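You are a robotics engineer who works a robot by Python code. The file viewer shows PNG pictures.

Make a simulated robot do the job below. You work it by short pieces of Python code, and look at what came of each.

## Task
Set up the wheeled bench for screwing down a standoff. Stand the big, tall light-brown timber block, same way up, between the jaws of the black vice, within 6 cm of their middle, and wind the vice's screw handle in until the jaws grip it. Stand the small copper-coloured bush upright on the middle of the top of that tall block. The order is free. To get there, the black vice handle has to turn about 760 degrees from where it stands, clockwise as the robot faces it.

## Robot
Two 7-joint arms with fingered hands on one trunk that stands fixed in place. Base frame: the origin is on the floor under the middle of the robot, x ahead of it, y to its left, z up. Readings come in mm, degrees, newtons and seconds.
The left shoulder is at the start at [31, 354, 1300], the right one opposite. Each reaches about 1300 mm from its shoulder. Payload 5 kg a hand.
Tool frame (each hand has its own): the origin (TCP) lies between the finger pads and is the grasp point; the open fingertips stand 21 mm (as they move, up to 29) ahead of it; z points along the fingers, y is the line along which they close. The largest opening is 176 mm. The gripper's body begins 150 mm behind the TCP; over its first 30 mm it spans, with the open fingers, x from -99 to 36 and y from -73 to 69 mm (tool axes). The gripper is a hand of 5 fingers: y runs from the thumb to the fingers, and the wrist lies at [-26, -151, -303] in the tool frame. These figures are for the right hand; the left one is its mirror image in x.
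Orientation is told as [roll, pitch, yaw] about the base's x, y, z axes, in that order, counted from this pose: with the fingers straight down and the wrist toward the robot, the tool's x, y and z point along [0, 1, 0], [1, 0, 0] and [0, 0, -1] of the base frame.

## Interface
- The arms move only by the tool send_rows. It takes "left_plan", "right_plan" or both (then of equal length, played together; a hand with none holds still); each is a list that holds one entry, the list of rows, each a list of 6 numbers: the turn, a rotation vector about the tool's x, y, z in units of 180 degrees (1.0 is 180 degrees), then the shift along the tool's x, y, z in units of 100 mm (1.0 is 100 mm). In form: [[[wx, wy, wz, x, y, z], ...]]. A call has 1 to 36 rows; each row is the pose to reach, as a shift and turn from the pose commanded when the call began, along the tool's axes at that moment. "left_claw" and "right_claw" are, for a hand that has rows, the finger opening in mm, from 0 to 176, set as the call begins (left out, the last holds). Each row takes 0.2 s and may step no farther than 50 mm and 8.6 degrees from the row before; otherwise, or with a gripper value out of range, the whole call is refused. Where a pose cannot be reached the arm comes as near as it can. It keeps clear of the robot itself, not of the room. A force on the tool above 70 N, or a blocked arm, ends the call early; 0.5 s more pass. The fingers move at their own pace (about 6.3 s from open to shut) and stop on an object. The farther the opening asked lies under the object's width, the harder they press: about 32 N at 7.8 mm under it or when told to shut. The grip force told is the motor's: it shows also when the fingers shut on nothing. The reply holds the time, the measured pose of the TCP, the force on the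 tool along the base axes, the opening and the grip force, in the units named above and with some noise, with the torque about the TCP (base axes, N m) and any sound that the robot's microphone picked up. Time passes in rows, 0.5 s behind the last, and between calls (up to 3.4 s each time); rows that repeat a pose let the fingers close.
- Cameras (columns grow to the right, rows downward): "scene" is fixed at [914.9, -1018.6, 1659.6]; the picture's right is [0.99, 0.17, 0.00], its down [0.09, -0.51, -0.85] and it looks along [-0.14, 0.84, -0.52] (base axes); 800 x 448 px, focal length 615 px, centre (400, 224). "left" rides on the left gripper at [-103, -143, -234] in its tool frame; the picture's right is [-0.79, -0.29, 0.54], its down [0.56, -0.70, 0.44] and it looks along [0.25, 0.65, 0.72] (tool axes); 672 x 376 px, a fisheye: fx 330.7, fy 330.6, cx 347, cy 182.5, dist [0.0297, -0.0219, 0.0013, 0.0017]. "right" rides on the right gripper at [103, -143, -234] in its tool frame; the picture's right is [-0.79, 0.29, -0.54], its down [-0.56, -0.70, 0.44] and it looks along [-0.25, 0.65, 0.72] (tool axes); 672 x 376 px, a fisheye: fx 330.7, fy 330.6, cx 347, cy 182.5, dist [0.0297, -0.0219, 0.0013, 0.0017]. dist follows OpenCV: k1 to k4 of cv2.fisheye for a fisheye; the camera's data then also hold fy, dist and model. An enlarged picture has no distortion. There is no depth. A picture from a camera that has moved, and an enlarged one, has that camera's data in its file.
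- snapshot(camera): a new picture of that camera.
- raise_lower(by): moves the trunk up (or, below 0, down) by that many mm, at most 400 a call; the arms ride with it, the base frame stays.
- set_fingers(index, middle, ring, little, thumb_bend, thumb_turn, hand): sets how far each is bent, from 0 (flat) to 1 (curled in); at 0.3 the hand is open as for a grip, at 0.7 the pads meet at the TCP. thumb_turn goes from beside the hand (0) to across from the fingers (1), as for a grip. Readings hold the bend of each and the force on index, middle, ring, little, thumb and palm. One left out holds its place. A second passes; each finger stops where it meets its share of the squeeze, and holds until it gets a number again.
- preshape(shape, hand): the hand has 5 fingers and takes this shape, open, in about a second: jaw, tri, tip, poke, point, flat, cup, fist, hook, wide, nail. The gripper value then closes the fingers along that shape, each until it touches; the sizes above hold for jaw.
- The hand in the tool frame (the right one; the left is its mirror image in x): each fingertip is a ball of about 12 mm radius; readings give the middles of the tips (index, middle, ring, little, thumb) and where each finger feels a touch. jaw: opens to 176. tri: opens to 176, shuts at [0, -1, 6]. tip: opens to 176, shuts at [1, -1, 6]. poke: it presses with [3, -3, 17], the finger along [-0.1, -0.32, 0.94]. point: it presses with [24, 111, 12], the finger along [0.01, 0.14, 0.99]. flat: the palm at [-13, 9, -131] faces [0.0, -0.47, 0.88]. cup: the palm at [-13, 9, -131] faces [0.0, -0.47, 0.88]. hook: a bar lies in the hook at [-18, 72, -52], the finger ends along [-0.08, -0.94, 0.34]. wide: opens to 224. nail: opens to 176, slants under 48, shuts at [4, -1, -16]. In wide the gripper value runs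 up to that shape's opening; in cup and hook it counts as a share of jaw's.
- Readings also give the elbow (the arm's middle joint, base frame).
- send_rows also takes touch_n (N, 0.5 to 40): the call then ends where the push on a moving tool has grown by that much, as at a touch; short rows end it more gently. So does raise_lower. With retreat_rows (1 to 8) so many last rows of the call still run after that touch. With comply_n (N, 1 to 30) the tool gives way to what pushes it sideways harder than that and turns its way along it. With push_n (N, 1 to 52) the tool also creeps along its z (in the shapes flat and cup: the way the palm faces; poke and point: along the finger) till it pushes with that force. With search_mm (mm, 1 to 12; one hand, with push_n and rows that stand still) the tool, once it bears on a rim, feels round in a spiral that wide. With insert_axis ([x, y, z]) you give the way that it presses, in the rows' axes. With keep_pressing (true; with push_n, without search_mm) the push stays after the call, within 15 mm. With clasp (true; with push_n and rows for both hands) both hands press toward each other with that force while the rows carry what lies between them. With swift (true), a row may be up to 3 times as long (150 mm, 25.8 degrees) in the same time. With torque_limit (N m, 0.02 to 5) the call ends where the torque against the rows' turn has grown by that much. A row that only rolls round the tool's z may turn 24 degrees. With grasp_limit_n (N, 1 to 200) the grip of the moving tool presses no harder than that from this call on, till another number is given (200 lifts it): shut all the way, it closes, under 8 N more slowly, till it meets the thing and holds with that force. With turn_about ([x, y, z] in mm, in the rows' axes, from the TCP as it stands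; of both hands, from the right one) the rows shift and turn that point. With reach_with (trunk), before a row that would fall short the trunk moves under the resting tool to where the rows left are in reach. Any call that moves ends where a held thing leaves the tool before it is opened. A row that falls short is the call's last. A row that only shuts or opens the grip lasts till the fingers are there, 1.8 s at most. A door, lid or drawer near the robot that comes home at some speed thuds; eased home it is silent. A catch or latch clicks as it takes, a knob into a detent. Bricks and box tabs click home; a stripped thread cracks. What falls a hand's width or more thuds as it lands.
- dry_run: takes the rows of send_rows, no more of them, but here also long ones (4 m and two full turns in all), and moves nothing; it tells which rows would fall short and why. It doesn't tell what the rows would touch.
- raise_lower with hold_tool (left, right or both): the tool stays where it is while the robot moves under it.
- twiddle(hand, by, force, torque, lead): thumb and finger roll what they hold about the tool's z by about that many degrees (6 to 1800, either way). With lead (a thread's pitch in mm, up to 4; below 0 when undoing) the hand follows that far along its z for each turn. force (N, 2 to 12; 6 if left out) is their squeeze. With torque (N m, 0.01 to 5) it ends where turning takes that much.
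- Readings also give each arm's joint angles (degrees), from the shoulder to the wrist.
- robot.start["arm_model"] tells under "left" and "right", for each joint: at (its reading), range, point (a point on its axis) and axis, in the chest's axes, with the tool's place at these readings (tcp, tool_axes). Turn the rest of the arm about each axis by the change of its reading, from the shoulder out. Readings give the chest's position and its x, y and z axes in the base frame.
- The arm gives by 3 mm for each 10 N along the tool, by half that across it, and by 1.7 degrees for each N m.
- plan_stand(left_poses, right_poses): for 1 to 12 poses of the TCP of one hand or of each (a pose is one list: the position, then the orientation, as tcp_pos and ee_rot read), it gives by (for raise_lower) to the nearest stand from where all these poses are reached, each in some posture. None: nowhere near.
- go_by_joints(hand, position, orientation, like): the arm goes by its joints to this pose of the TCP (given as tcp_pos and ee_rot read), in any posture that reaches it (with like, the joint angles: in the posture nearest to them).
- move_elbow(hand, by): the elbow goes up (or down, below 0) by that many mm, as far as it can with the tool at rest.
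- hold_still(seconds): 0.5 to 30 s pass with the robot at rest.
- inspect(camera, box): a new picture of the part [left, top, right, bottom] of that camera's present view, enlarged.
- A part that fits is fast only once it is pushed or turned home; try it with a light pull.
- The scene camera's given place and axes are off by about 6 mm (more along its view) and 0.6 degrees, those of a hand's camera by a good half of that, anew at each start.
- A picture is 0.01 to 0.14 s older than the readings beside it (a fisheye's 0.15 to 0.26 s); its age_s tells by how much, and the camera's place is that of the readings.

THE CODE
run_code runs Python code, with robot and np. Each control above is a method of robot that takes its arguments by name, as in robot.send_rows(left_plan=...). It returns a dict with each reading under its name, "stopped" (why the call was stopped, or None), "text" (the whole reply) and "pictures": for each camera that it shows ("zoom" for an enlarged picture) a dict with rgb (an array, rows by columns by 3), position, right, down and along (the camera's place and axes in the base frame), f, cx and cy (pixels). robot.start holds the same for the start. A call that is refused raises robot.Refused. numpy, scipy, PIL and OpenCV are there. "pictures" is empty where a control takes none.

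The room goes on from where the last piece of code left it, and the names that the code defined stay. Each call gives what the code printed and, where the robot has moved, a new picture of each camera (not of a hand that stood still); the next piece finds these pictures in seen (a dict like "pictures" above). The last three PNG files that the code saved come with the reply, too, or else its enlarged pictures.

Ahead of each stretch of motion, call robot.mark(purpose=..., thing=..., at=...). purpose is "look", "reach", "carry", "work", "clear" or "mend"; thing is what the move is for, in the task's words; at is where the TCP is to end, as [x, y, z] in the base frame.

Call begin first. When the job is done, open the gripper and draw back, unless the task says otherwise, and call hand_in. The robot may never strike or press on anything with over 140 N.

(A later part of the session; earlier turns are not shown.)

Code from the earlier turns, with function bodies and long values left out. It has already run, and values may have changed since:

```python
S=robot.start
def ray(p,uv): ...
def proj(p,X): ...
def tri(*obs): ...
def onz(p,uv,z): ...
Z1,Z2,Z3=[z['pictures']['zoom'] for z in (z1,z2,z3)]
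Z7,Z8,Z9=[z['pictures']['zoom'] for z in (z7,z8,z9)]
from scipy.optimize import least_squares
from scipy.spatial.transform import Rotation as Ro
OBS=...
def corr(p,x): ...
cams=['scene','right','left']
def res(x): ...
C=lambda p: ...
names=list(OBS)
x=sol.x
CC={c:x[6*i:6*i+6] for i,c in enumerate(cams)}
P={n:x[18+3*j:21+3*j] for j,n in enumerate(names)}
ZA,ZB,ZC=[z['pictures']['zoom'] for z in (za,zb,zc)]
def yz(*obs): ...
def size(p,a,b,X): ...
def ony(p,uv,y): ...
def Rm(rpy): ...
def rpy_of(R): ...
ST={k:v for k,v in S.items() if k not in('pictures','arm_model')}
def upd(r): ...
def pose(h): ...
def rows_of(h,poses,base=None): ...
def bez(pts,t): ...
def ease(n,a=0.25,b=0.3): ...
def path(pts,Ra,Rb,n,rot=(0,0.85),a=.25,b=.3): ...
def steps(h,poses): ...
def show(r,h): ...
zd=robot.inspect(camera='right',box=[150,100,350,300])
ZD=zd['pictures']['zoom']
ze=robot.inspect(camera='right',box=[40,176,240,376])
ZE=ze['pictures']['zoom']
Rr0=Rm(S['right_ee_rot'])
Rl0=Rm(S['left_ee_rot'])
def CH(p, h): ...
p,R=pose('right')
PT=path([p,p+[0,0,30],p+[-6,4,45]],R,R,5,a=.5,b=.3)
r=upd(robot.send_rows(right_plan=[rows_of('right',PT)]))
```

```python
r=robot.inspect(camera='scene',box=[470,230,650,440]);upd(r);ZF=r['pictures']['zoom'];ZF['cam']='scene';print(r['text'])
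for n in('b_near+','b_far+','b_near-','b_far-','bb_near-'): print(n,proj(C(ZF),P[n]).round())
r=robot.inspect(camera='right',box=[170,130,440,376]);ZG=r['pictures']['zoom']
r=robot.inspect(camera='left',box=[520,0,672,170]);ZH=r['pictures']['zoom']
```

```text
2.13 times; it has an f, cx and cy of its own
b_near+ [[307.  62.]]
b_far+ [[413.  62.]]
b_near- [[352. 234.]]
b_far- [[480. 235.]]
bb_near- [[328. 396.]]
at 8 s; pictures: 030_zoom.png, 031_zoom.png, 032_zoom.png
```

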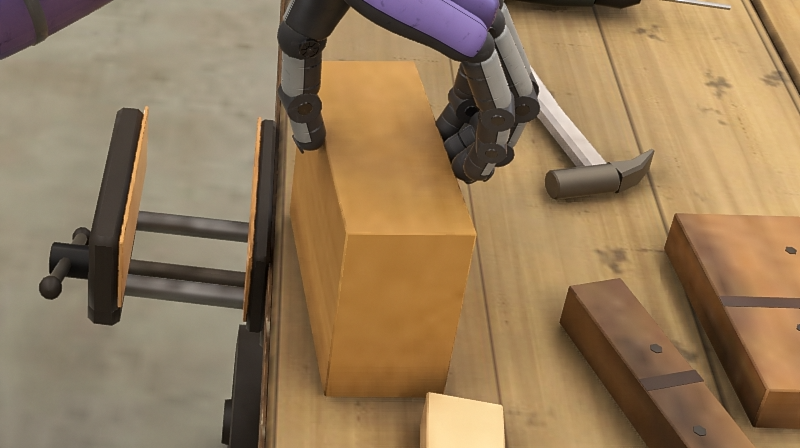

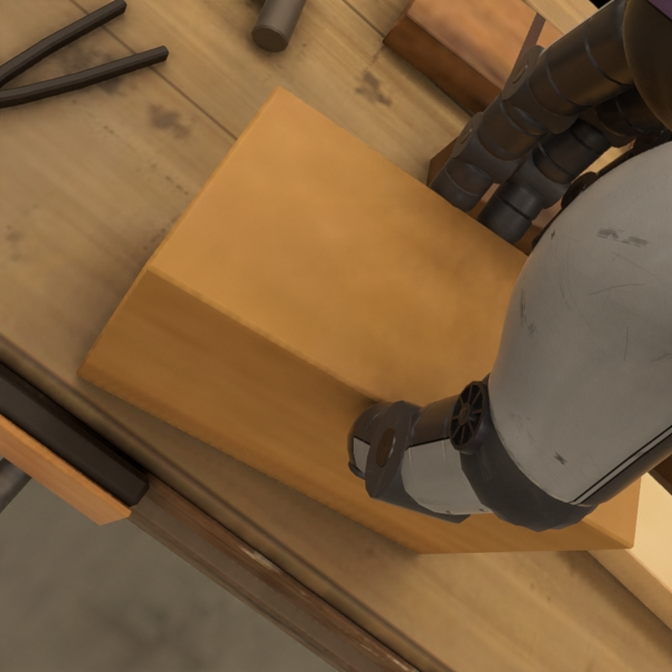

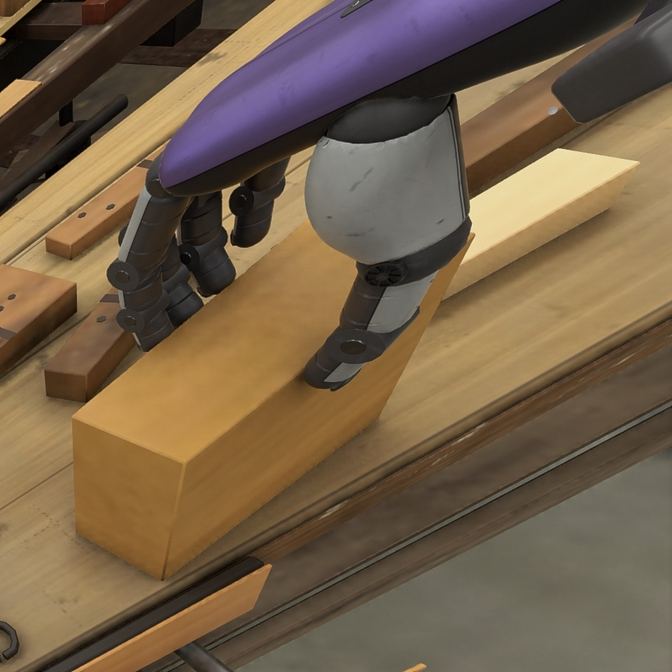

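```python
r=robot.snapshot(camera='scene');print(r.keys());print(r['text'])
if 'right_contact_force' not in r:
    robot.mark(purpose='mend',thing='tall light-brown timber block',at=ST['right_tcp_pos'])
    r=upd(robot.hold_still(seconds=0.5));show(r,'right')
```

```text
dict_keys(['stopped', 'text', 'taken', 'pictures'])
taken
stopped None
t: 8.3
right_tcp_pos: [1026.2, -103.0, 985.3]
right_ee_rot: [0.0, 0.0, 8.8]
right_contact_force: [3.2, -1.0, -16.0]
right_mean force: [3.53, -1.45, -15.76]
right_torque: [0.03, -0.01, 0.11]
right_gripper_width: 88.6
right_grasp_force: 32.0
right_shape: jaw
right_bend: [0.49, 0.49, 0.5, 0.52, 0.5, 1.0]
right_finger forces: [18.0, 9.0, 4.3, 0.1, 28.0, 0.0]
right_fingertips: [[9.8, 57.9, 7.1], [-19.2, 58.0, 6.7], [-48.0, 58.1, -0.1], [-74.4, 55.5, -21.0], [-0.1, -60.2, 4.4]]
right_touch: [[9.4, 49.0, 6.9], [-18.9, 48.6, 7.7], [-48.4, 48.2, 2.8], -, [0.2, -50.3, 4.6]]
right_joint angles: [74.5, 11.0, -53.6, 63.6, 38.0, -76.7, 31.3]
right_elbow: [509.0, -420.6, 1168.5]
trunk travel left (down, up): [-459.0, 342.0]
chest position: [31.6, -0.5, 1300.6]
chest axes: [[0.9982, 0.0, -0.0593], [0.0, 1.0, 0.0001], [0.0593, -0.0001, 0.9982]]
at 8 s; pictures: scene
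```

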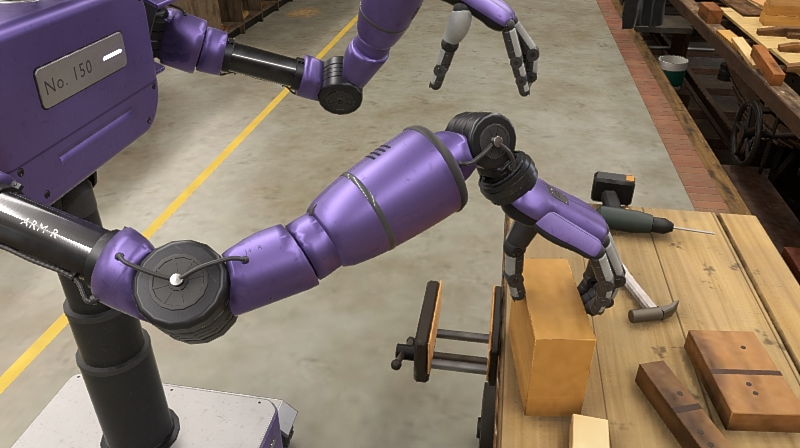

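```python
D49=Rm([0.1,-0.2,8.5])@Rr0.T
for Z in (ZD,ZE): Z['cam']='right';Z['D']=D49
ZG['cam']='right';ZG['D']=pose('right')[1]@Rr0.T;ZH['cam']='left'
_corr=corr
def corr(p,x):
    D=p.get('D',np.eye(3));q=dict(p);R=Ro.from_rotvec(np.radians(D@x[3:])).as_matrix()
    q['position']=np.array(p['position'])+D@x[:3]
    for k in ('right','down','along'): q[k]=R@np.array(p[k])
    return q
for n,o in {'b_near+':(ZD,(263,380)),'b_far+':(ZD,(458,107)),'bb_near+':(ZD,(140,575)),'fix+':(ZE,(264,126)),'fix-':(ZE,(598,367)),'fixlow-':(ZE,(575,373)),'mov-':(ZE,(397,641))}.items(): OBS[n].append(o)
sol=least_squares(res,x);x=sol.x
print(sol.cost);print(x[:18].reshape(3,6).round(2))
CC={c:x[6*i:6*i+6] for i,c in enumerate(cams)}
P={n:x[18+3*j:21+3*j] for j,n in enumerate(names)}
for n in names: print(n,P[n].round(1),tri(*[(C(p),uv) for p,uv in OBS[n]])[1])
print('now near-',tri((C(ZF),(347,234)),(C(ZH),(473,234))),'far+',tri((C(ZF),(414,61)),(C(ZH),(73,418)),(C(ZG),(281,86))),'near+',tri((C(ZH),(185,462)),(C(ZG),(148,265))),'bb near+',tri((C(ZH),(163,580)),(C(ZG),(78,375))),'far-',onz(C(ZF),(476,235),P['b_far-'][2]))
print('rod+',yz((Z9,(490,137)),(ZC,(228,357)),(ZB,(45,172)),(ZE,(260,336))))
print('rod-',yz((Z9,(480,299)),(ZC,(432,468)),(ZB,(180,97)),(ZE,(412,425))))
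print('screw',yz((Z9,(480,256)),(ZC,(350,422)),(ZB,(95,137)),(ZE,(345,383))))
```

```text
17.248147267494073
[[-3.96  4.87 -0.47 -0.07  0.49 -0.13]
 [ 3.73 -1.57 -0.66  0.35 -0.07  0.25]
 [-3.   -1.24  0.81 -0.22  0.11  0.12]]
ball- [735.2 -69.  725.1] [0.2, 0.4, 0.3]
ball+ [734.6 140.5 605.7] [0.2, 0.1, 0.3]
fix- [926.8 -74.  801.1] [0.2, 0.4, 0.2, 0.8]
fix+ [927.6 145.1 798.5] [0.7, 0.4, 0.9, 0.4]
fixlow- [927.  -74.4 714.9] [0.1, 0.3, 0.3]
mov- [806.9 -74.9 798.9] [0.2, 0.2, 0.2, 0.3]
mov+ [807.2 145.1 798.1] [0.2, 0.2]
b_near+ [964.5  -7.6 979.3] [0.3, 0.6, 0.2, 0.4]
b_far+ [1059.6    7.8  979.2] [0.1, 0.3, 0.5, 0.7]
b_near- [ 999.7 -233.   978.6] [0.5, 0.9, 0.9]
b_far- [1095.4 -218.5  978.5] [0.2, 0.4, 0.5]
bb_near+ [963.6  -7.2 801.7] [0.4, 0.4, 0.6]
bb_near- [ 998.8 -232.6  799.6] [0.6, 1.3, 1.6]
bush [986.  399.7 829.1] [0.5, 0.1, 0.5]
knot1 [1081.   450.4  799.4] [0.2, 0.3, 0.2]
knot2 [1003.4  384.2  800.3] [0.2, 0.5, 0.4]
now near- (array([ 996.4, -234.1,  979.1]), [0.8, 0.8]) far+ (array([1058.4,    6.6,  980.1]), [1.4, 1.2, 0.1]) near+ (array([961.3,  -7.1, 983.2]), [0.3, 0.3]) bb near+ (array([961.9,  -7.3, 804. ]), [0.9, 0.9]) far- [1092.1 -219.7  978.5]
rod+ (array([ 87. , 687.2]), array([ 0.6, -0.3,  0.6, -0.8]))
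rod- (array([-15.4, 689.2]), array([ 0.8, -0.8,  1. , -0.7]))
screw (array([ 36.5, 663.3]), array([ 0.3, -0.8,  0. ,  0.5]))
at 8 s; pictures: none, as the robot has not moved
```

```python
bc=np.array([1027.8,-113.3,980.]);byaw=8.8
ax=np.array([np.cos(np.radians(byaw)),np.sin(np.radians(byaw)),0]);ay=np.array([-ax[1],ax[0],0])
GR=bc+1.3*ax-60*ay+[0,0,-35];GL=bc+1.3*ax+60*ay+[0,0,-35]
RR=Rm([30,0,byaw]);RL=Rm([-30,0,byaw])
p,R=pose('right');pl,Rl=pose('left')
N=20
PR=[(p,R)]*3+path([p,p+(GR-p)*[1,.9,.3],GR],R,RR,10,rot=(0,1));PR+= [PR[-1]]*(N-len(PR))
PL=path([pl,pl+[90,-130,-10],GL-RL[:,2]*190,GL-RL[:,2]*120,GL],Rl,RL,N,rot=(0,.7))
print(GR,GL,steps('right',PR),steps('left',PL));print(np.array([q[0] for q in PL]).round())
print(robot.dry_run(right_plan=[rows_of('right',PR)],left_plan=[rows_of('left',PL)])['text'])
print(robot.plan_stand(right_poses=[[872,-25,844,30,0,0]],left_poses=[[872,95,844,-30,0,0]])['text'])
```

```text
[1038.26384707 -172.3948213   945.        ] [1019.90554672  -53.80741553  945.        ] (np.float64(10.6), np.float64(3.7)) (np.float64(33.6), np.float64(2.8))
[[ 862.  357. 1198.]
 [ 870.  345. 1196.]
 [ 883.  325. 1193.]
 [ 897.  299. 1188.]
 [ 912.  270. 1182.]
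 [ 927.  241. 1173.]
 [ 940.  211. 1164.]
 [ 952.  182. 1153.]
 [ 963.  153. 1140.]
 [ 974.  124. 1126.]
 [ 984.   96. 1111.]
 [ 992.   69. 1093.]
 [1000.   43. 1073.]
 [1006.   19. 1050.]
 [1011.   -3. 1025.]
 [1014.  -21. 1000.]
 [1017.  -35.  978.]
 [1019.  -45.  960.]
 [1020.  -52.  949.]
 [1020.  -54.  945.]]
every row is in reach
left fingertips at the last pose, as now bent (base frame): [[1118.0, -51.0, 948.0], [1114.0, -26.0, 932.0], [1111.0, 2.0, 923.0], [1102.0, 41.0, 938.0], [918.0, -71.0, 943.0]]
right fingertips at the last pose, as now bent (base frame): [[1092.0, -151.0, 943.0], [1096.0, -175.0, 929.0], [1101.0, -204.0, 920.0], [1104.0, -237.0, 925.0], [977.0, -178.0, 940.0]]
by: 0.0
at 8 s; pictures: scene
```

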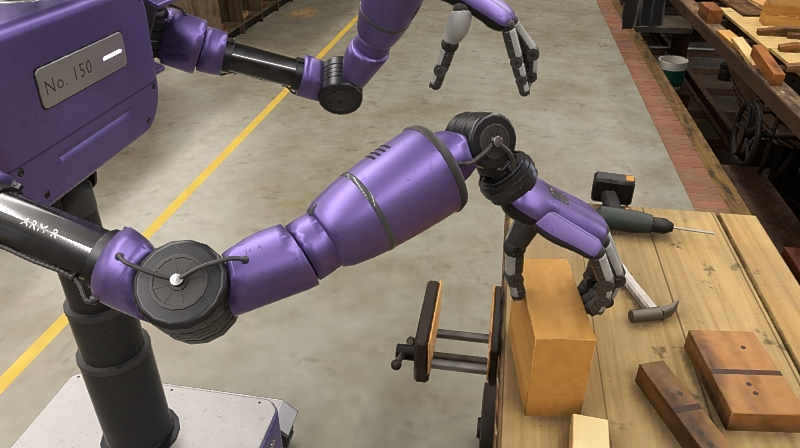

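```python
robot.mark(purpose='mend',thing='tall light-brown timber block',at=GR.round().tolist())
pb=np.array([1025.5,-101.5,983.5])
PR=[(pb,R)]*4+path([pb,pb+(GR-pb)*[1,.9,.3],GR],R,RR,11,rot=(0,1));PR+= [PR[-1]]*(N-len(PR))
r=upd(robot.send_rows(right_plan=[rows_of('right',PR,(pb,R))],left_plan=[rows_of('left',PL)],right_claw=126,left_claw=128));print(r['stopped']);print(r['text'])
```

```text
None
t: 13.7
left_tcp_pos: [1016.4, -55.0, 947.5]
left_ee_rot: [-30.1, -0.2, 8.8]
left_contact_force: [-1.3, -0.2, 0.2]
left_torque: [0.02, -0.06, 0.05]
left_gripper_width: 129.6
left_grasp_force: 0.1
left_shape: jaw
left_bend: [0.41, 0.41, 0.41, 0.41, 0.4, 0.99]
left_finger forces: [0.1, 0.1, 0.0, 0.0, 0.0, 0.0]
left_fingertips: [[-10.2, 75.9, 6.7], [18.9, 75.8, 7.5], [48.3, 76.9, -0.3], [75.5, 79.1, -23.2], [-0.2, -78.3, 6.8]]
left_joint angles: [59.9, 2.1, -39.5, 67.8, 25.4, -66.8, 57.5]
left_elbow: [468.7, 349.4, 1057.4]
right_tcp_pos: [1036.7, -173.5, 945.9]
right_ee_rot: [29.9, 0.2, 8.8]
right_contact_force: [-0.7, 0.2, 0.0]
right_torque: [0.01, -0.04, -0.04]
right_gripper_width: 128.2
right_grasp_force: 0.0
right_shape: jaw
right_bend: [0.41, 0.41, 0.41, 0.42, 0.41, 0.99]
right_finger forces: [0.0, 0.1, 0.1, 0.0, 0.0, 0.0]
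right_fingertips: [[9.9, 75.8, 7.3], [-20.3, 76.6, 5.9], [-47.4, 76.5, 0.4], [-74.4, 76.9, -22.7], [0.4, -77.2, 5.1]]
right_joint angles: [64.0, 18.7, -36.4, 59.1, 60.5, -64.0, 19.1]
right_elbow: [466.2, -491.2, 1098.4]
left joints allow a turn about the tool's z of: [70.0, -60.0]
right joints allow a turn about the tool's z of: [70.0, -40.0]
trunk travel left (down, up): [-459.0, 342.0]
chest position: [31.0, -1.0, 1300.9]
chest axes: [[0.9983, 0.0, -0.0579], [0.0, 1.0, 0.0001], [0.0579, -0.0001, 0.9983]]
at 14 s; pictures: scene, right, left
```

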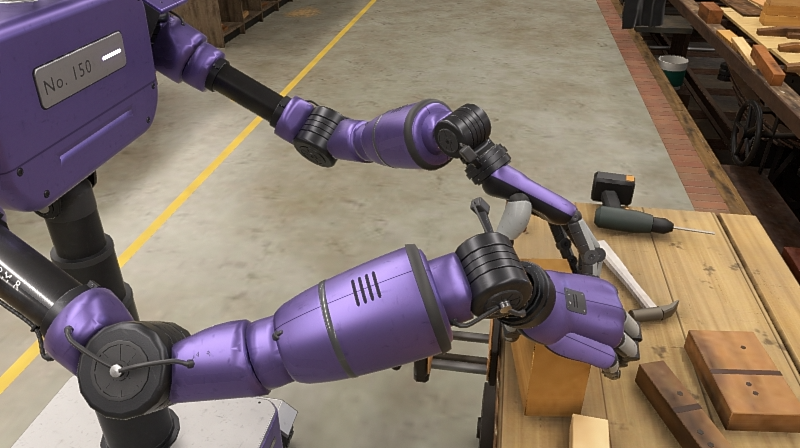

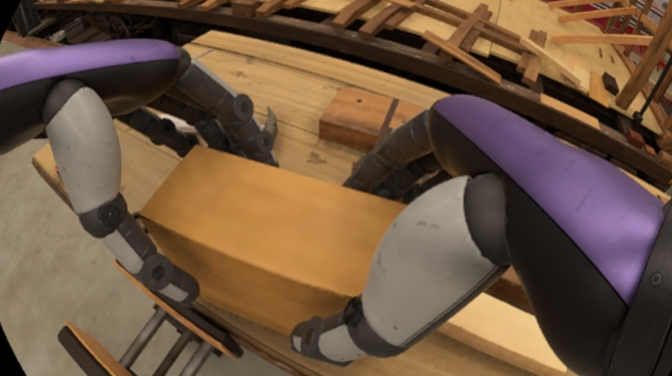

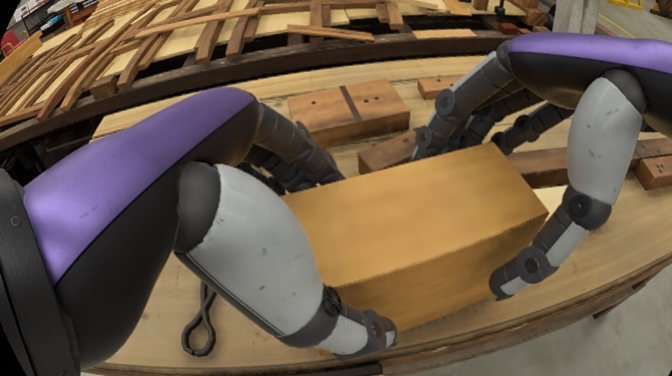

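```python
r=upd(robot.send_rows(right_plan=[[[0,0,0,0,0,0]]*9],left_plan=[[[0,0,0,0,0.015,0]]*9],right_claw=70,left_claw=70));print(r['stopped']);print(r['text'])
```

```text
None
t: 15.6
left_tcp_pos: [1019.3, -53.0, 946.3]
left_ee_rot: [-30.1, -0.6, 8.6]
left_contact_force: [4.5, 0.7, 0.6]
left_mean force: [3.15, 0.45, 0.21]
left_torque: [-0.01, -0.09, -0.13]
left_gripper_width: 89.3
left_grasp_force: 32.0
left_shape: jaw
left_bend: [0.5, 0.49, 0.5, 0.53, 0.5, 1.0]
left_finger forces: [18.6, 10.9, 3.6, 0.0, 29.0, 0.0]
left_fingertips: [[-10.4, 57.1, 7.2], [19.0, 57.8, 7.0], [48.2, 57.7, -0.1], [73.7, 53.6, -21.0], [0.2, -60.8, 5.8]]
left_touch: [[-9.8, 48.8, 7.0], [19.3, 47.8, 7.3], [47.6, 47.9, -1.1], -, [0.7, -49.8, 4.8]]
left_joint angles: [60.1, 2.1, -39.4, 67.3, 25.7, -66.3, 56.9]
left_elbow: [467.3, 350.9, 1057.3]
right_tcp_pos: [1036.9, -173.4, 945.5]
right_ee_rot: [29.9, 0.0, 9.2]
right_contact_force: [-0.8, 0.2, -1.1]
right_mean force: [0.5, 0.05, 0.08]
right_torque: [0.04, -0.08, 0.16]
right_gripper_width: 89.7
right_grasp_force: 32.2
right_shape: jaw
right_bend: [0.49, 0.49, 0.5, 0.53, 0.5, 1.0]
right_finger forces: [15.6, 10.9, 4.0, 0.1, 30.8, 0.0]
right_fingertips: [[10.4, 58.1, 7.3], [-19.1, 57.6, 7.2], [-47.8, 57.4, -0.1], [-73.6, 54.4, -21.9], [1.2, -60.1, 5.9]]
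right_touch: [[11.1, 48.7, 6.7], [-19.5, 48.2, 7.0], [-48.3, 48.0, -0.8], -, [0.6, -49.6, 4.5]]
right_joint angles: [64.0, 18.7, -36.4, 59.1, 60.6, -64.0, 18.8]
right_elbow: [470.1, -493.8, 1096.7]
left joints allow a turn about the tool's z of: [70.0, -60.0]
right joints allow a turn about the tool's z of: [70.0, -40.0]
trunk travel left (down, up): [-459.0, 342.0]
chest position: [31.5, -0.9, 1300.9]
chest axes: [[0.9983, 0.0, -0.0584], [0.0, 1.0, 0.0], [0.0584, 0.0, 0.9983]]
at 16 s; pictures: scene, right, left
```

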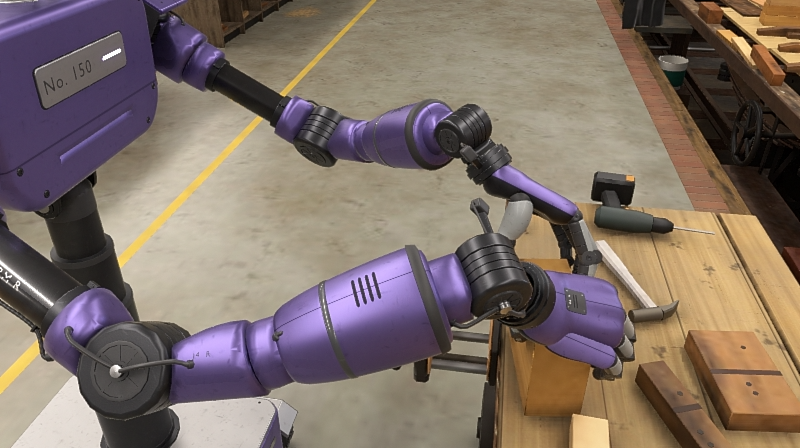

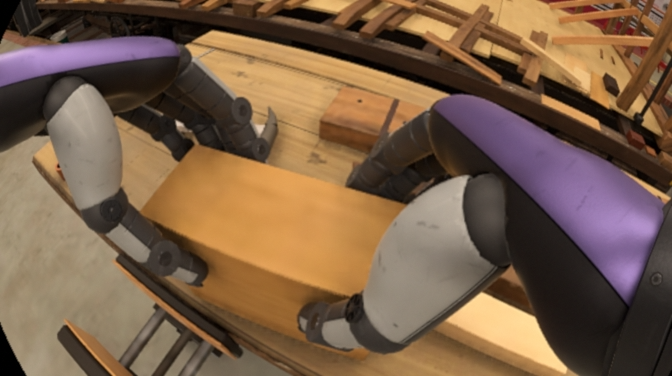

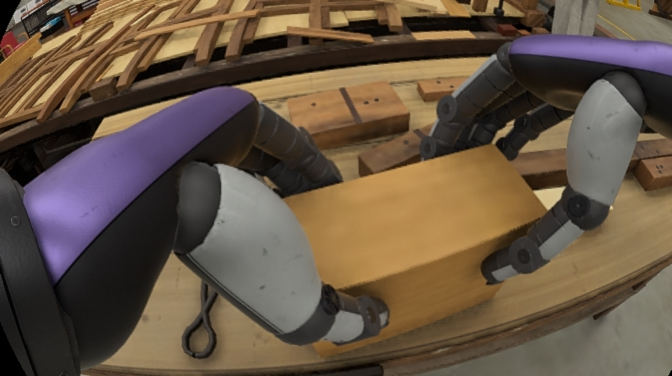

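```python
zr0=robot.inspect(camera='right',box=[120,110,380,370])['pictures']['zoom']
robot.mark(purpose='carry',thing='tall light-brown timber block',at=[874,-25,845])
p,R=pose('right');pl,Rl=pose('left');z_grip=(p[2]+pl[2])/2
e=ease(7,.4,.4)
r=upd(robot.send_rows(right_plan=[rows_of('right',[(p+[0,0,20*u],R) for u in e])],left_plan=[rows_of('left',[(pl+[0,0,20*u],Rl) for u in e])]));print(r['stopped']);print(r['text'])
zr1=robot.inspect(camera='right',box=[120,110,380,370])['pictures']['zoom']
zs=robot.inspect(camera='scene',box=[470,230,650,440])['pictures']['zoom']
```

```text
None
t: 17.5
left_tcp_pos: [1020.0, -55.2, 964.6]
left_ee_rot: [-29.9, -0.2, 9.0]
left_contact_force: [2.7, -0.7, -16.7]
left_torque: [0.02, -0.02, 0.11]
left_gripper_width: 88.4
left_grasp_force: 31.9
left_shape: jaw
left_bend: [0.5, 0.5, 0.5, 0.53, 0.5, 1.0]
left_finger forces: [17.2, 10.2, 3.6, 0.0, 28.9, 0.1]
left_fingertips: [[-10.4, 57.1, 7.2], [19.5, 57.6, 6.4], [48.8, 57.6, 0.8], [73.7, 53.6, -21.0], [0.2, -60.8, 5.8]]
left_touch: [[-9.4, 47.8, 6.9], [19.5, 47.7, 6.7], [48.7, 48.4, -0.5], -, [0.4, -51.0, 6.0]]
left_joint angles: [61.2, 1.8, -39.0, 67.9, 25.5, -68.4, 57.5]
left_elbow: [472.3, 347.9, 1064.5]
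right_tcp_pos: [1038.1, -174.2, 963.5]
right_ee_rot: [30.0, 0.3, 9.0]
right_contact_force: [-1.1, -0.2, -14.6]
right_torque: [0.12, 0.06, 0.14]
right_gripper_width: 88.9
right_grasp_force: 31.6
right_shape: jaw
right_bend: [0.49, 0.49, 0.5, 0.53, 0.5, 1.0]
right_finger forces: [15.2, 10.0, 4.3, 0.1, 31.4, 0.0]
right_fingertips: [[11.1, 57.0, 7.2], [-20.0, 58.3, 6.9], [-47.8, 57.4, -0.1], [-73.6, 54.4, -21.9], [-0.8, -60.1, 4.9]]
right_touch: [[10.5, 48.2, 7.2], [-19.3, 48.4, 7.4], [-48.5, 49.2, -0.2], -, [-1.4, -49.6, 4.9]]
right_joint angles: [65.1, 18.7, -36.1, 59.5, 60.6, -65.4, 19.6]
right_elbow: [472.8, -492.4, 1105.8]
left joints allow a turn about the tool's z of: [80.0, -60.0]
right joints allow a turn about the tool's z of: [70.0, -40.0]
trunk travel left (down, up): [-459.0, 342.0]
chest position: [33.5, 0.4, 1301.0]
chest axes: [[0.9982, 0.0, -0.0604], [0.0, 1.0, 0.0002], [0.0604, -0.0002, 0.9982]]
at 17 s; pictures: scene, right, left, 043_zoom.png, 045_zoom.png, 046_zoom.png
```

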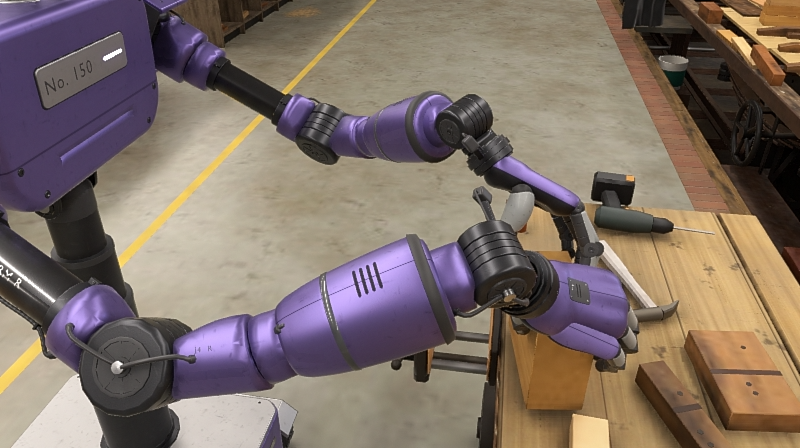

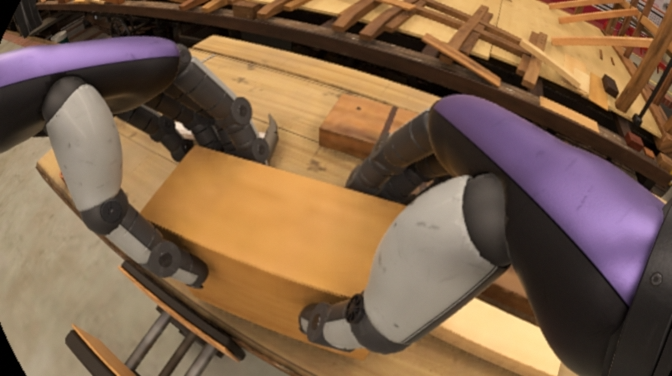

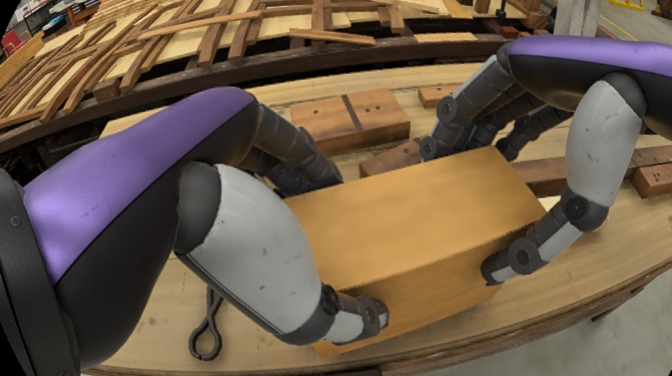

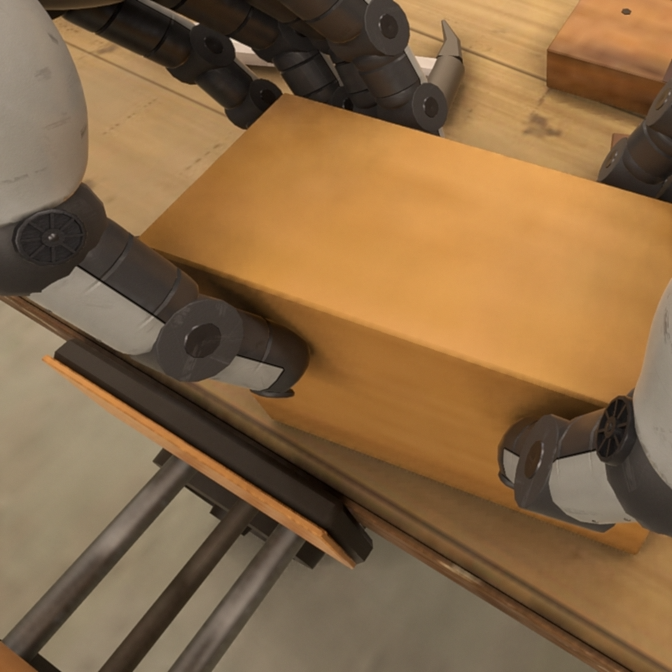

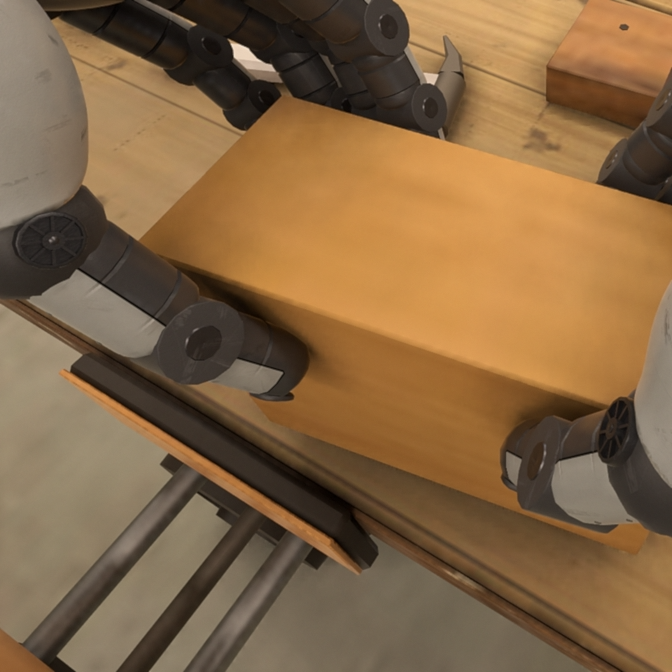

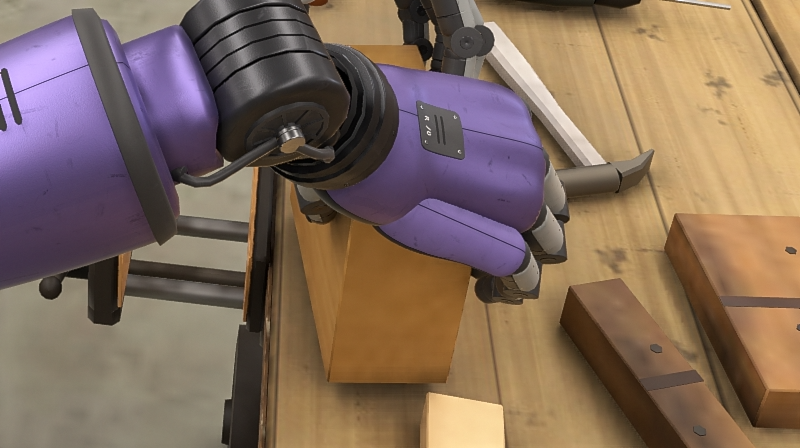

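```python
def both_rows(shifts,yaws):
    p,R=pose('right');pl,Rl=pose('left');m=(p+pl)/2;A=[];B=[]
    for s,y in zip(shifts,yaws):
        Q=Ro.from_euler('z',y,degrees=True).as_matrix()
        A.append((m+s+Q@(p-m),Q@R));B.append((m+s+Q@(pl-m),Q@Rl))
    return dict(right_plan=[rows_of('right',A)],left_plan=[rows_of('left',B)])
m=(pose('right')[0]+pose('left')[0])/2
d=np.array([870-m[0],35.4-m[1],0]);e=ease(22,.3,.3)
kw=both_rows([d*u+[0,0,6*np.sin(np.pi*u)] for u in e],[-8.9*u for u in e])
t=robot.dry_run(**kw)['text'];print(t)
if t.startswith('every row'):
    r=upd(robot.send_rows(**kw));print(r['stopped']);print(r['text'])
    zr1=robot.inspect(camera='right',box=[120,110,380,370])['pictures']['zoom']
    zl1=robot.inspect(camera='left',box=[300,110,560,370])['pictures']['zoom']
    zs=robot.inspect(camera='scene',box=[380,270,540,410])['pictures']['zoom']
```

```text
every row is in reach
left fingertips at the last pose, as now bent (base frame): [[927.0, 85.0, 966.0], [927.0, 111.0, 951.0], [928.0, 140.0, 942.0], [924.0, 172.0, 948.0], [809.0, 95.0, 962.0]]
right fingertips at the last pose, as now bent (base frame): [[927.0, -10.0, 965.0], [928.0, -37.0, 949.0], [928.0, -65.0, 941.0], [925.0, -98.0, 947.0], [809.0, -21.0, 961.0]]
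None
t: 22.3
left_tcp_pos: [870.1, 96.8, 965.5]
left_ee_rot: [-30.2, 0.3, -0.2]
left_contact_force: [1.9, -0.8, -14.9]
left_torque: [0.03, -0.09, 0.05]
left_gripper_width: 87.9
left_grasp_force: 32.3
left_shape: jaw
left_bend: [0.5, 0.49, 0.5, 0.53, 0.5, 1.0]
left_finger forces: [17.9, 10.3, 3.6, 0.2, 29.2, 0.0]
left_fingertips: [[-8.8, 57.0, 6.6], [19.5, 57.6, 6.4], [48.8, 57.6, 0.8], [73.7, 53.6, -21.0], [1.4, -61.4, 5.2]]
left_touch: [[-8.9, 47.1, 7.1], [19.5, 47.2, 6.9], [49.0, 47.7, 0.5], -, [0.4, -50.9, 5.2]]
left_joint angles: [48.9, 22.7, -34.6, 99.0, 41.1, -76.3, 52.0]
left_elbow: [392.4, 526.5, 999.0]
right_tcp_pos: [868.0, -22.6, 964.2]
right_ee_rot: [30.2, 0.0, 0.5]
right_contact_force: [-2.0, -0.4, -13.4]
right_torque: [0.01, 0.01, 0.27]
right_gripper_width: 88.2
right_grasp_force: 32.6
right_shape: jaw
right_bend: [0.49, 0.49, 0.5, 0.53, 0.5, 1.0]
right_finger forces: [15.4, 9.5, 3.1, 0.0, 30.3, 0.1]
right_fingertips: [[8.3, 56.8, 7.3], [-19.9, 56.0, 7.3], [-48.0, 57.2, -0.3], [-73.6, 54.4, -21.9], [1.1, -61.3, 5.1]]
right_touch: [[8.5, 47.7, 6.8], [-20.3, 47.6, 7.0], [-47.9, 46.1, -0.2], -, [0.1, -50.2, 4.7]]
right_joint angles: [52.8, 19.6, -42.2, 97.0, 38.5, -74.2, 58.3]
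right_elbow: [418.2, -498.4, 1017.2]
left joints allow a turn about the tool's z of: [130.0, -140.0]
right joints allow a turn about the tool's z of: [130.0, -120.0]
trunk travel left (down, up): [-459.0, 342.0]
chest position: [31.8, 0.1, 1301.3]
chest axes: [[0.9982, 0.0, -0.0595], [0.0, 1.0, 0.0], [0.0595, 0.0, 0.9982]]
at 22 s; pictures: scene, right, left, 050_zoom.png, 051_zoom.png, 052_zoom.png
```

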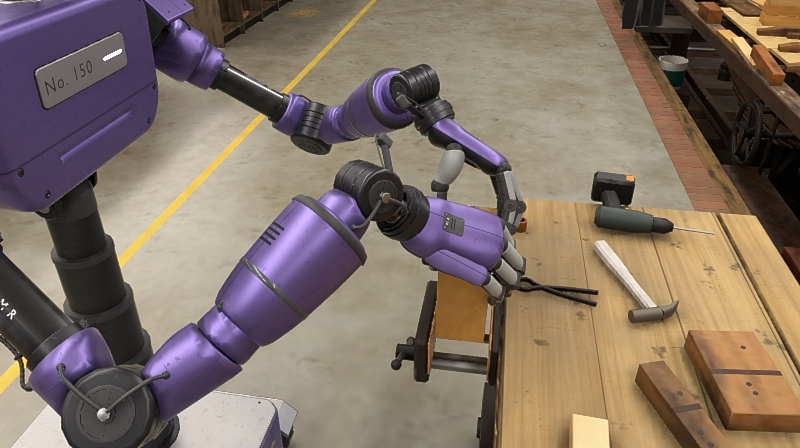

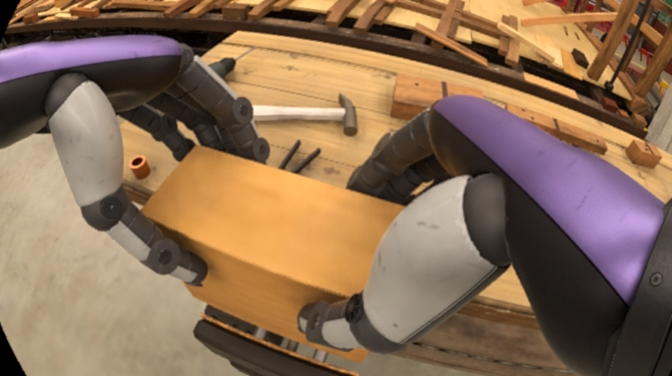

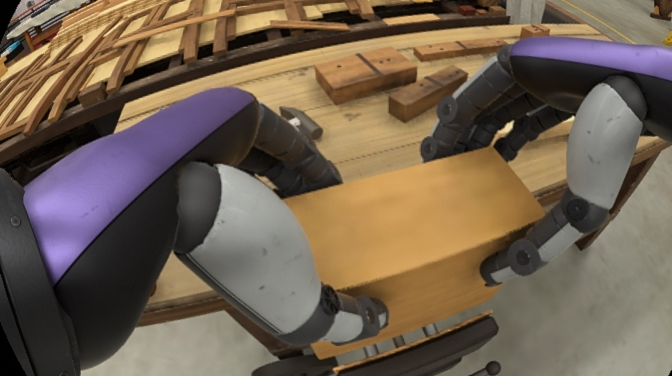

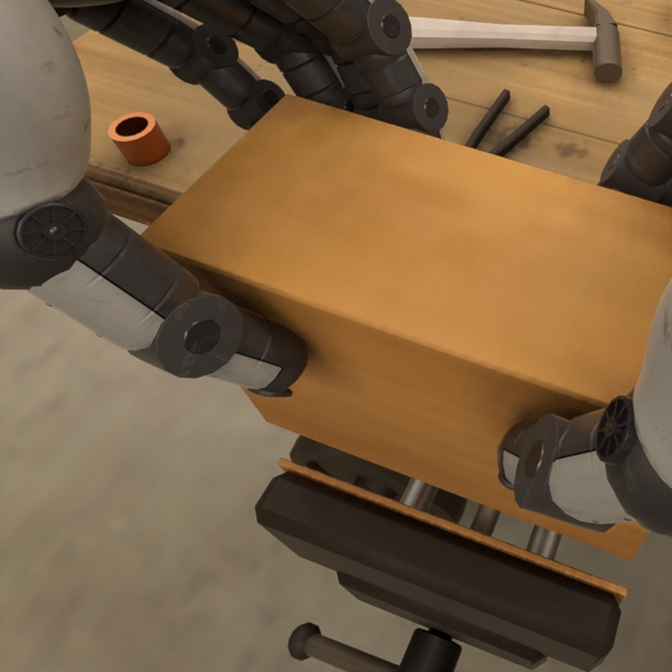

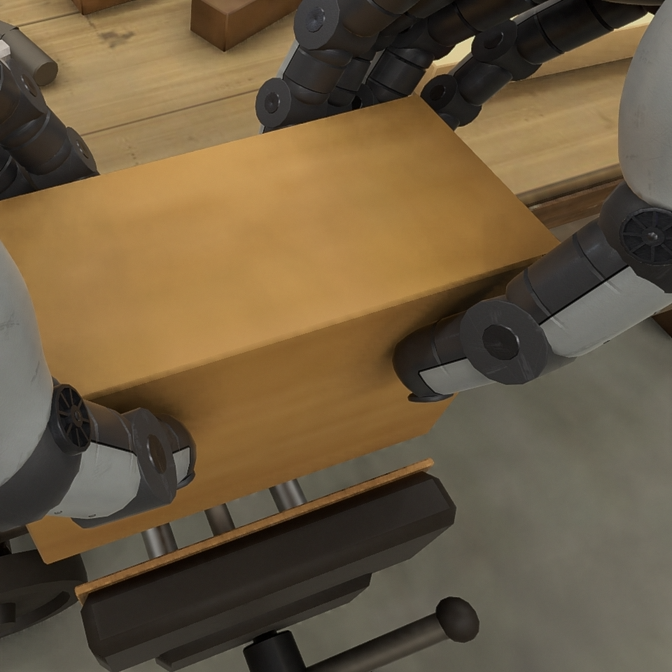

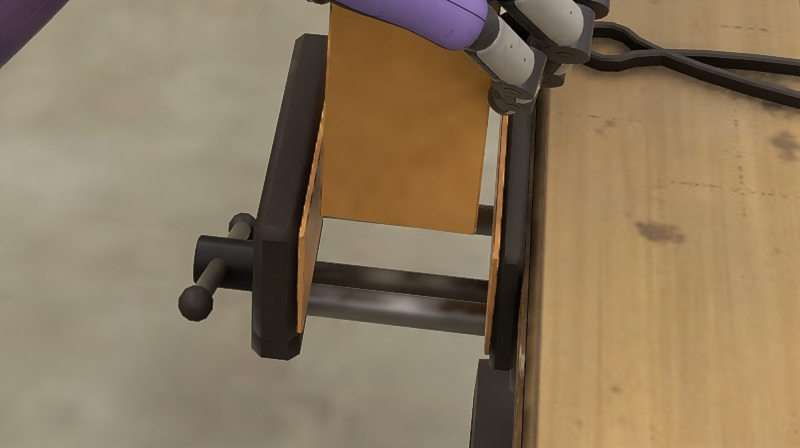

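```python
def tag(p,cam):
    p['cam']=cam
    if cam!='scene': p['D']=pose(cam)[1]@(Rr0 if cam=='right' else Rl0).T
    return p
tag(zs,'scene');tag(zr1,'right');tag(zl1,'left')
print('scene: block bottom',ony(zs,(322,217),-77),ony(zs,(475,233),-77),'pads',ony(zs,(305,238),-75),ony(zs,(493,258),-75))
print('near-',tri((C(zr1),(636,559)),(C(zl1),(429,434)),(C(zs),(322,217))),'near+',tri((C(zr1),(268,423)),(C(zl1),(46,564))))
print('pad-',tri((C(zr1),(628,589)),(C(zl1),(430,459)),(C(zs),(305,238))),'pad+',tri((C(zr1),(281,459)),(C(zl1),(75,589)),(C(Z2),(232,257)),(C(Z3),(188,355))))
print('ball+',tri((C(zr1),(305,642)),*[(C(p),u) for p,u in OBS['ball+']]),'ball-',tri((C(zl1),(458,620)),*[(C(p),u) for p,u in OBS['ball-']]))
print('bush',tri((C(zr1),(132,126)),*[(C(p),u) for p,u in OBS['bush']]))
```

```text
scene: block bottom [818.5 -77.  819.2] [914.1 -77.  819.5] pads [807.8 -75.  798.3] [926.5 -75.  798.6]
near- (array([816.7, -74.3, 815.8]), [1.4, 2.5, 1.6]) near+ (array([818.7, 158.6, 810.2]), [0.1, 0.1])
pad- (array([806.5, -74.9, 797.4]), [0.9, 1.2, 1.4]) pad+ (array([806.4, 145.7, 797. ]), [1.0, 2.1, 1.0, 1.4])
ball+ (array([734.1, 139.9, 605.8]), [1.8, 0.5, 0.5, 0.9]) ball- (array([734.5, -68.8, 724.9]), [2.2, 0.9, 0.6, 1.0])
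bush (array([985.7, 399.9, 828.7]), [1.1, 0.8, 0.5, 0.2])
at 22 s; pictures: none, as the robot has not moved
```

```python
e=ease(18,.3,.6)
sm=lambda u:(lambda w:w*w*(3-2*w))(np.clip(u,0,1))
kw=both_rows([np.array([9*sm((u-.2)/.7),-3*u,-120*u]) for u in e],[0.3*u for u in e])
r=upd(robot.send_rows(**kw));print(r['stopped']);print(r['text'])
zs=tag(robot.inspect(camera='scene',box=[380,270,540,410])['pictures']['zoom'],'scene')
```

```text
None
t: 26.3
left_tcp_pos: [880.3, 95.0, 847.6]
left_ee_rot: [-30.1, 0.3, -0.2]
left_contact_force: [-0.1, 0.8, -12.1]
left_torque: [-0.03, -0.11, -0.03]
left_gripper_width: 87.8
left_grasp_force: 31.9
left_shape: jaw
left_bend: [0.5, 0.5, 0.5, 0.53, 0.5, 1.0]
left_finger forces: [17.3, 10.1, 3.3, 0.0, 30.6, 0.1]
left_fingertips: [[-8.8, 57.0, 6.6], [19.5, 57.6, 6.4], [48.8, 57.2, 0.1], [73.7, 53.6, -21.0], [-0.1, -61.5, 4.5]]
left_touch: [[-8.1, 48.0, 6.6], [19.4, 46.5, 7.1], [48.3, 46.6, -0.3], -, [-0.2, -51.5, 6.1]]
left_joint angles: [42.4, 22.0, -36.5, 93.2, 37.8, -66.0, 48.2]
left_elbow: [357.2, 521.0, 955.1]
right_tcp_pos: [878.8, -26.1, 847.8]
right_ee_rot: [30.2, -0.1, 0.5]
right_contact_force: [-3.6, 1.3, -8.0]
right_torque: [-0.05, -0.02, 0.27]
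right_gripper_width: 88.3
right_grasp_force: 32.6
right_shape: jaw
right_bend: [0.49, 0.49, 0.5, 0.53, 0.5, 1.0]
right_finger forces: [15.3, 9.8, 3.3, 0.0, 31.3, 0.0]
right_fingertips: [[9.8, 56.7, 7.2], [-18.0, 57.0, 6.2], [-48.0, 57.2, -0.3], [-73.6, 54.4, -21.9], [1.1, -61.3, 5.1]]
right_touch: [[11.3, 48.5, 6.9], [-18.9, 48.6, 6.3], [-48.0, 46.8, -0.7], -, [0.8, -49.6, 5.5]]
right_joint angles: [46.6, 19.7, -44.6, 91.3, 35.2, -63.7, 55.5]
right_elbow: [383.7, -495.5, 975.7]
left joints allow a turn about the tool's z of: [110.0, -130.0]
right joints allow a turn about the tool's z of: [120.0, -110.0]
trunk travel left (down, up): [-459.0, 342.0]
chest position: [31.3, 0.4, 1300.8]
chest axes: [[0.9982, 0.0, -0.0592], [0.0, 1.0, -0.0002], [0.0592, 0.0002, 0.9982]]
at 26 s; pictures: scene, right, left, 055_zoom.png
```

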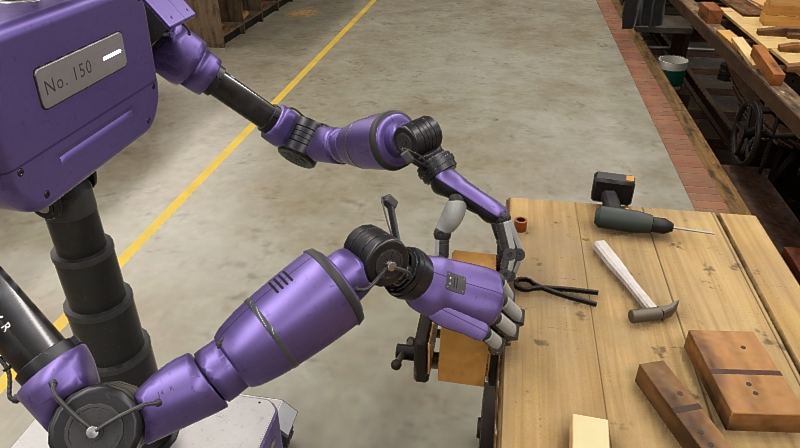

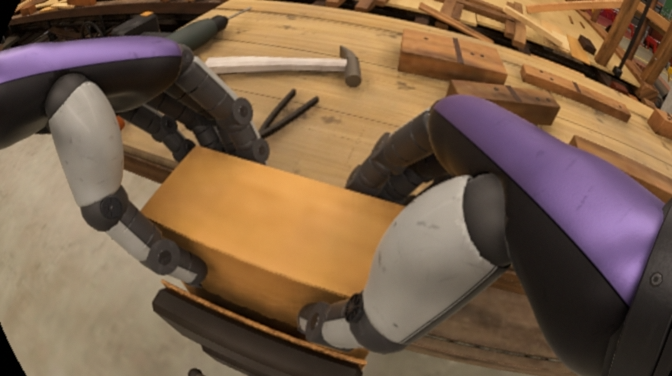

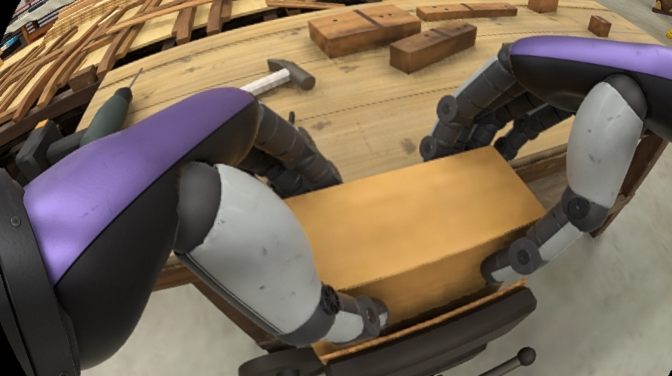

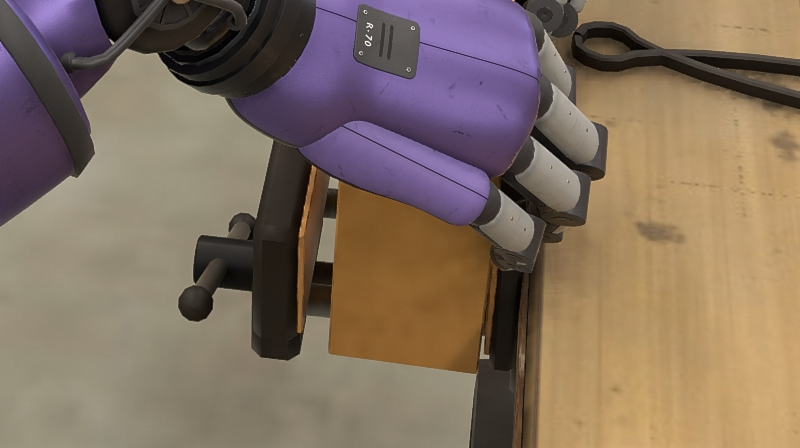

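```python
kw=both_rows([np.array([0,0,-2.]),np.array([0,0,-3.5])],[0,0])
r=upd(robot.send_rows(**kw));print(r['stopped'])
for k in('left_tcp_pos','right_tcp_pos','left_contact_force','right_contact_force'):print(k,r[k])
HUB=np.array([734.6,35.7,665.3])
def circ(a,rad,xx): return np.array([xx,HUB[1]-rad*np.cos(np.radians(a)),HUB[2]+rad*np.sin(np.radians(a))])
pl,Rl=pose('left');p,R=pose('right')
for pit,yw in((-28,0),(-22,0),(-22,12)):
    Rc=Rm([0,pit,yw]);tip=np.array([28,186,-40.])
    PR=[(np.array([850,-110,960.]),R),(np.array([560,-120,880.]),Rc)]+[(circ(50,95,677)-Rc@tip,Rc)]+[(circ(a,95,747)-Rc@tip,Rc) for a in range(50,-340,-15)]
    PL=[(np.array([880,260,1020.]),Rm([-15,0,0]))]*len(PR)
    print(pit,yw,robot.dry_run(right_plan=[rows_of('right',PR)],left_plan=[rows_of('left',PL)])['text'])
```

```text
None
left_tcp_pos [879.9, 95.1, 845.8]
right_tcp_pos [878.5, -25.4, 846.6]
left_contact_force [-0.8, 2.9, -6.7]
right_contact_force [-4.2, 1.6, -2.2]
-28 0 every row is in reach
left fingertips at the last pose, as now bent (base frame): [[934.0, 249.0, 1014.0], [935.0, 277.0, 1007.0], [935.0, 307.0, 1006.0], [932.0, 336.0, 1020.0], [816.0, 257.0, 1013.0]]
right fingertips at the last pose, as now bent (base frame): [[654.0, -58.0, 615.0], [654.0, -88.0, 615.0], [650.0, -117.0, 621.0], [638.0, -143.0, 640.0], [548.0, -67.0, 562.0]]
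-22 0 every row is in reach
left fingertips at the last pose, as now bent (base frame): [[934.0, 249.0, 1014.0], [935.0, 277.0, 1007.0], [935.0, 307.0, 1006.0], [932.0, 336.0, 1020.0], [816.0, 257.0, 1013.0]]
right fingertips at the last pose, as now bent (base frame): [[644.0, -58.0, 625.0], [644.0, -88.0, 625.0], [641.0, -117.0, 632.0], [630.0, -143.0, 651.0], [533.0, -67.0, 584.0]]
-22 12 every row is in reach
left fingertips at the last pose, as now bent (base frame): [[934.0, 249.0, 1014.0], [935.0, 277.0, 1007.0], [935.0, 307.0, 1006.0], [932.0, 336.0, 1020.0], [816.0, 257.0, 1013.0]]
right fingertips at the last pose, as now bent (base frame): [[649.0, -79.0, 625.0], [655.0, -108.0, 625.0], [658.0, -137.0, 632.0], [654.0, -164.0, 651.0], [543.0, -110.0, 584.0]]
at 27 s; pictures: scene
```

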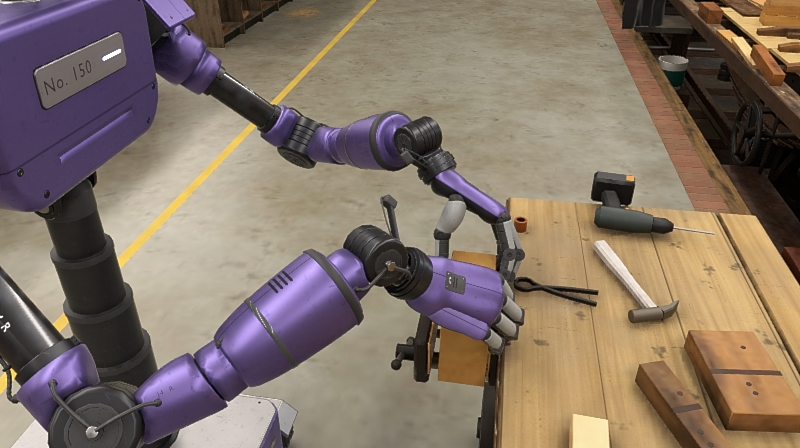

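```python
pl,Rl=pose('left');p,R=pose('right')
TR=p+[-25,-70,115];TL=pl+[10,200,150]
robot.mark(purpose='clear',thing='tall light-brown timber block',at=TR.round().tolist())
PR=[(p,R)]*4+path([p,p+[0,-25,55],p+[0,-55,105],TR],R,Rm([20,-4,0]),11,rot=(.4,1))
PL=[(pl,Rl)]*4+path([pl,pl+[0,30,65],pl+[0,80,135],TL],Rl,Rm([-18,0,0]),11,rot=(.3,1))
print(steps('right',PR),steps('left',PL))
r=upd(robot.send_rows(right_plan=[rows_of('right',PR)],left_plan=[rows_of('left',PL)],right_claw=124,left_claw=124));print(r['stopped']);print(r['text'])
```

```text
(np.float64(16.0), np.float64(2.0)) (np.float64(29.7), np.float64(2.0))
None
t: 32.5
left_tcp_pos: [888.3, 293.9, 994.5]
left_ee_rot: [-17.9, -0.1, 0.4]
left_contact_force: [-0.1, -1.0, 0.3]
left_torque: [0.03, 0.01, 0.03]
left_gripper_width: 125.5
left_grasp_force: 0.0
left_shape: jaw
left_bend: [0.42, 0.42, 0.42, 0.43, 0.41, 0.99]
left_finger forces: [0.0, 0.0, 0.1, 0.0, 0.0, 0.1]
left_fingertips: [[-10.6, 74.1, 7.6], [19.1, 73.7, 6.8], [48.5, 74.7, 0.5], [74.0, 75.3, -22.3], [-0.1, -75.9, 5.4]]
left_joint angles: [53.0, 34.8, -31.5, 97.5, 47.6, -81.8, 40.3]
left_elbow: [373.4, 623.7, 1055.2]
right_tcp_pos: [854.3, -96.6, 958.1]
right_ee_rot: [20.1, -3.7, -0.8]
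right_contact_force: [-0.4, 0.7, -0.6]
right_torque: [-0.03, 0.11, 0.07]
right_gripper_width: 126.5
right_grasp_force: 0.0
right_shape: jaw
right_bend: [0.42, 0.42, 0.42, 0.42, 0.41, 0.99]
right_finger forces: [0.1, 0.0, 0.0, 0.0, 0.0, 0.0]
right_fingertips: [[10.7, 74.4, 7.8], [-20.1, 74.1, 6.8], [-47.9, 74.3, -0.2], [-75.3, 77.6, -22.9], [0.4, -76.0, 5.7]]
right_joint angles: [53.1, 25.2, -44.6, 103.5, 33.7, -79.5, 57.9]
right_elbow: [404.9, -542.7, 1024.0]
left joints allow a turn about the tool's z of: [110.0, -140.0]
right joints allow a turn about the tool's z of: [140.0, -160.0]
trunk travel left (down, up): [-458.0, 343.0]
chest position: [30.5, -0.2, 1300.3]
chest axes: [[0.9983, 0.0, -0.0583], [0.0, 1.0, 0.0001], [0.0583, -0.0001, 0.9983]]
at 33 s; pictures: scene, right, left
```

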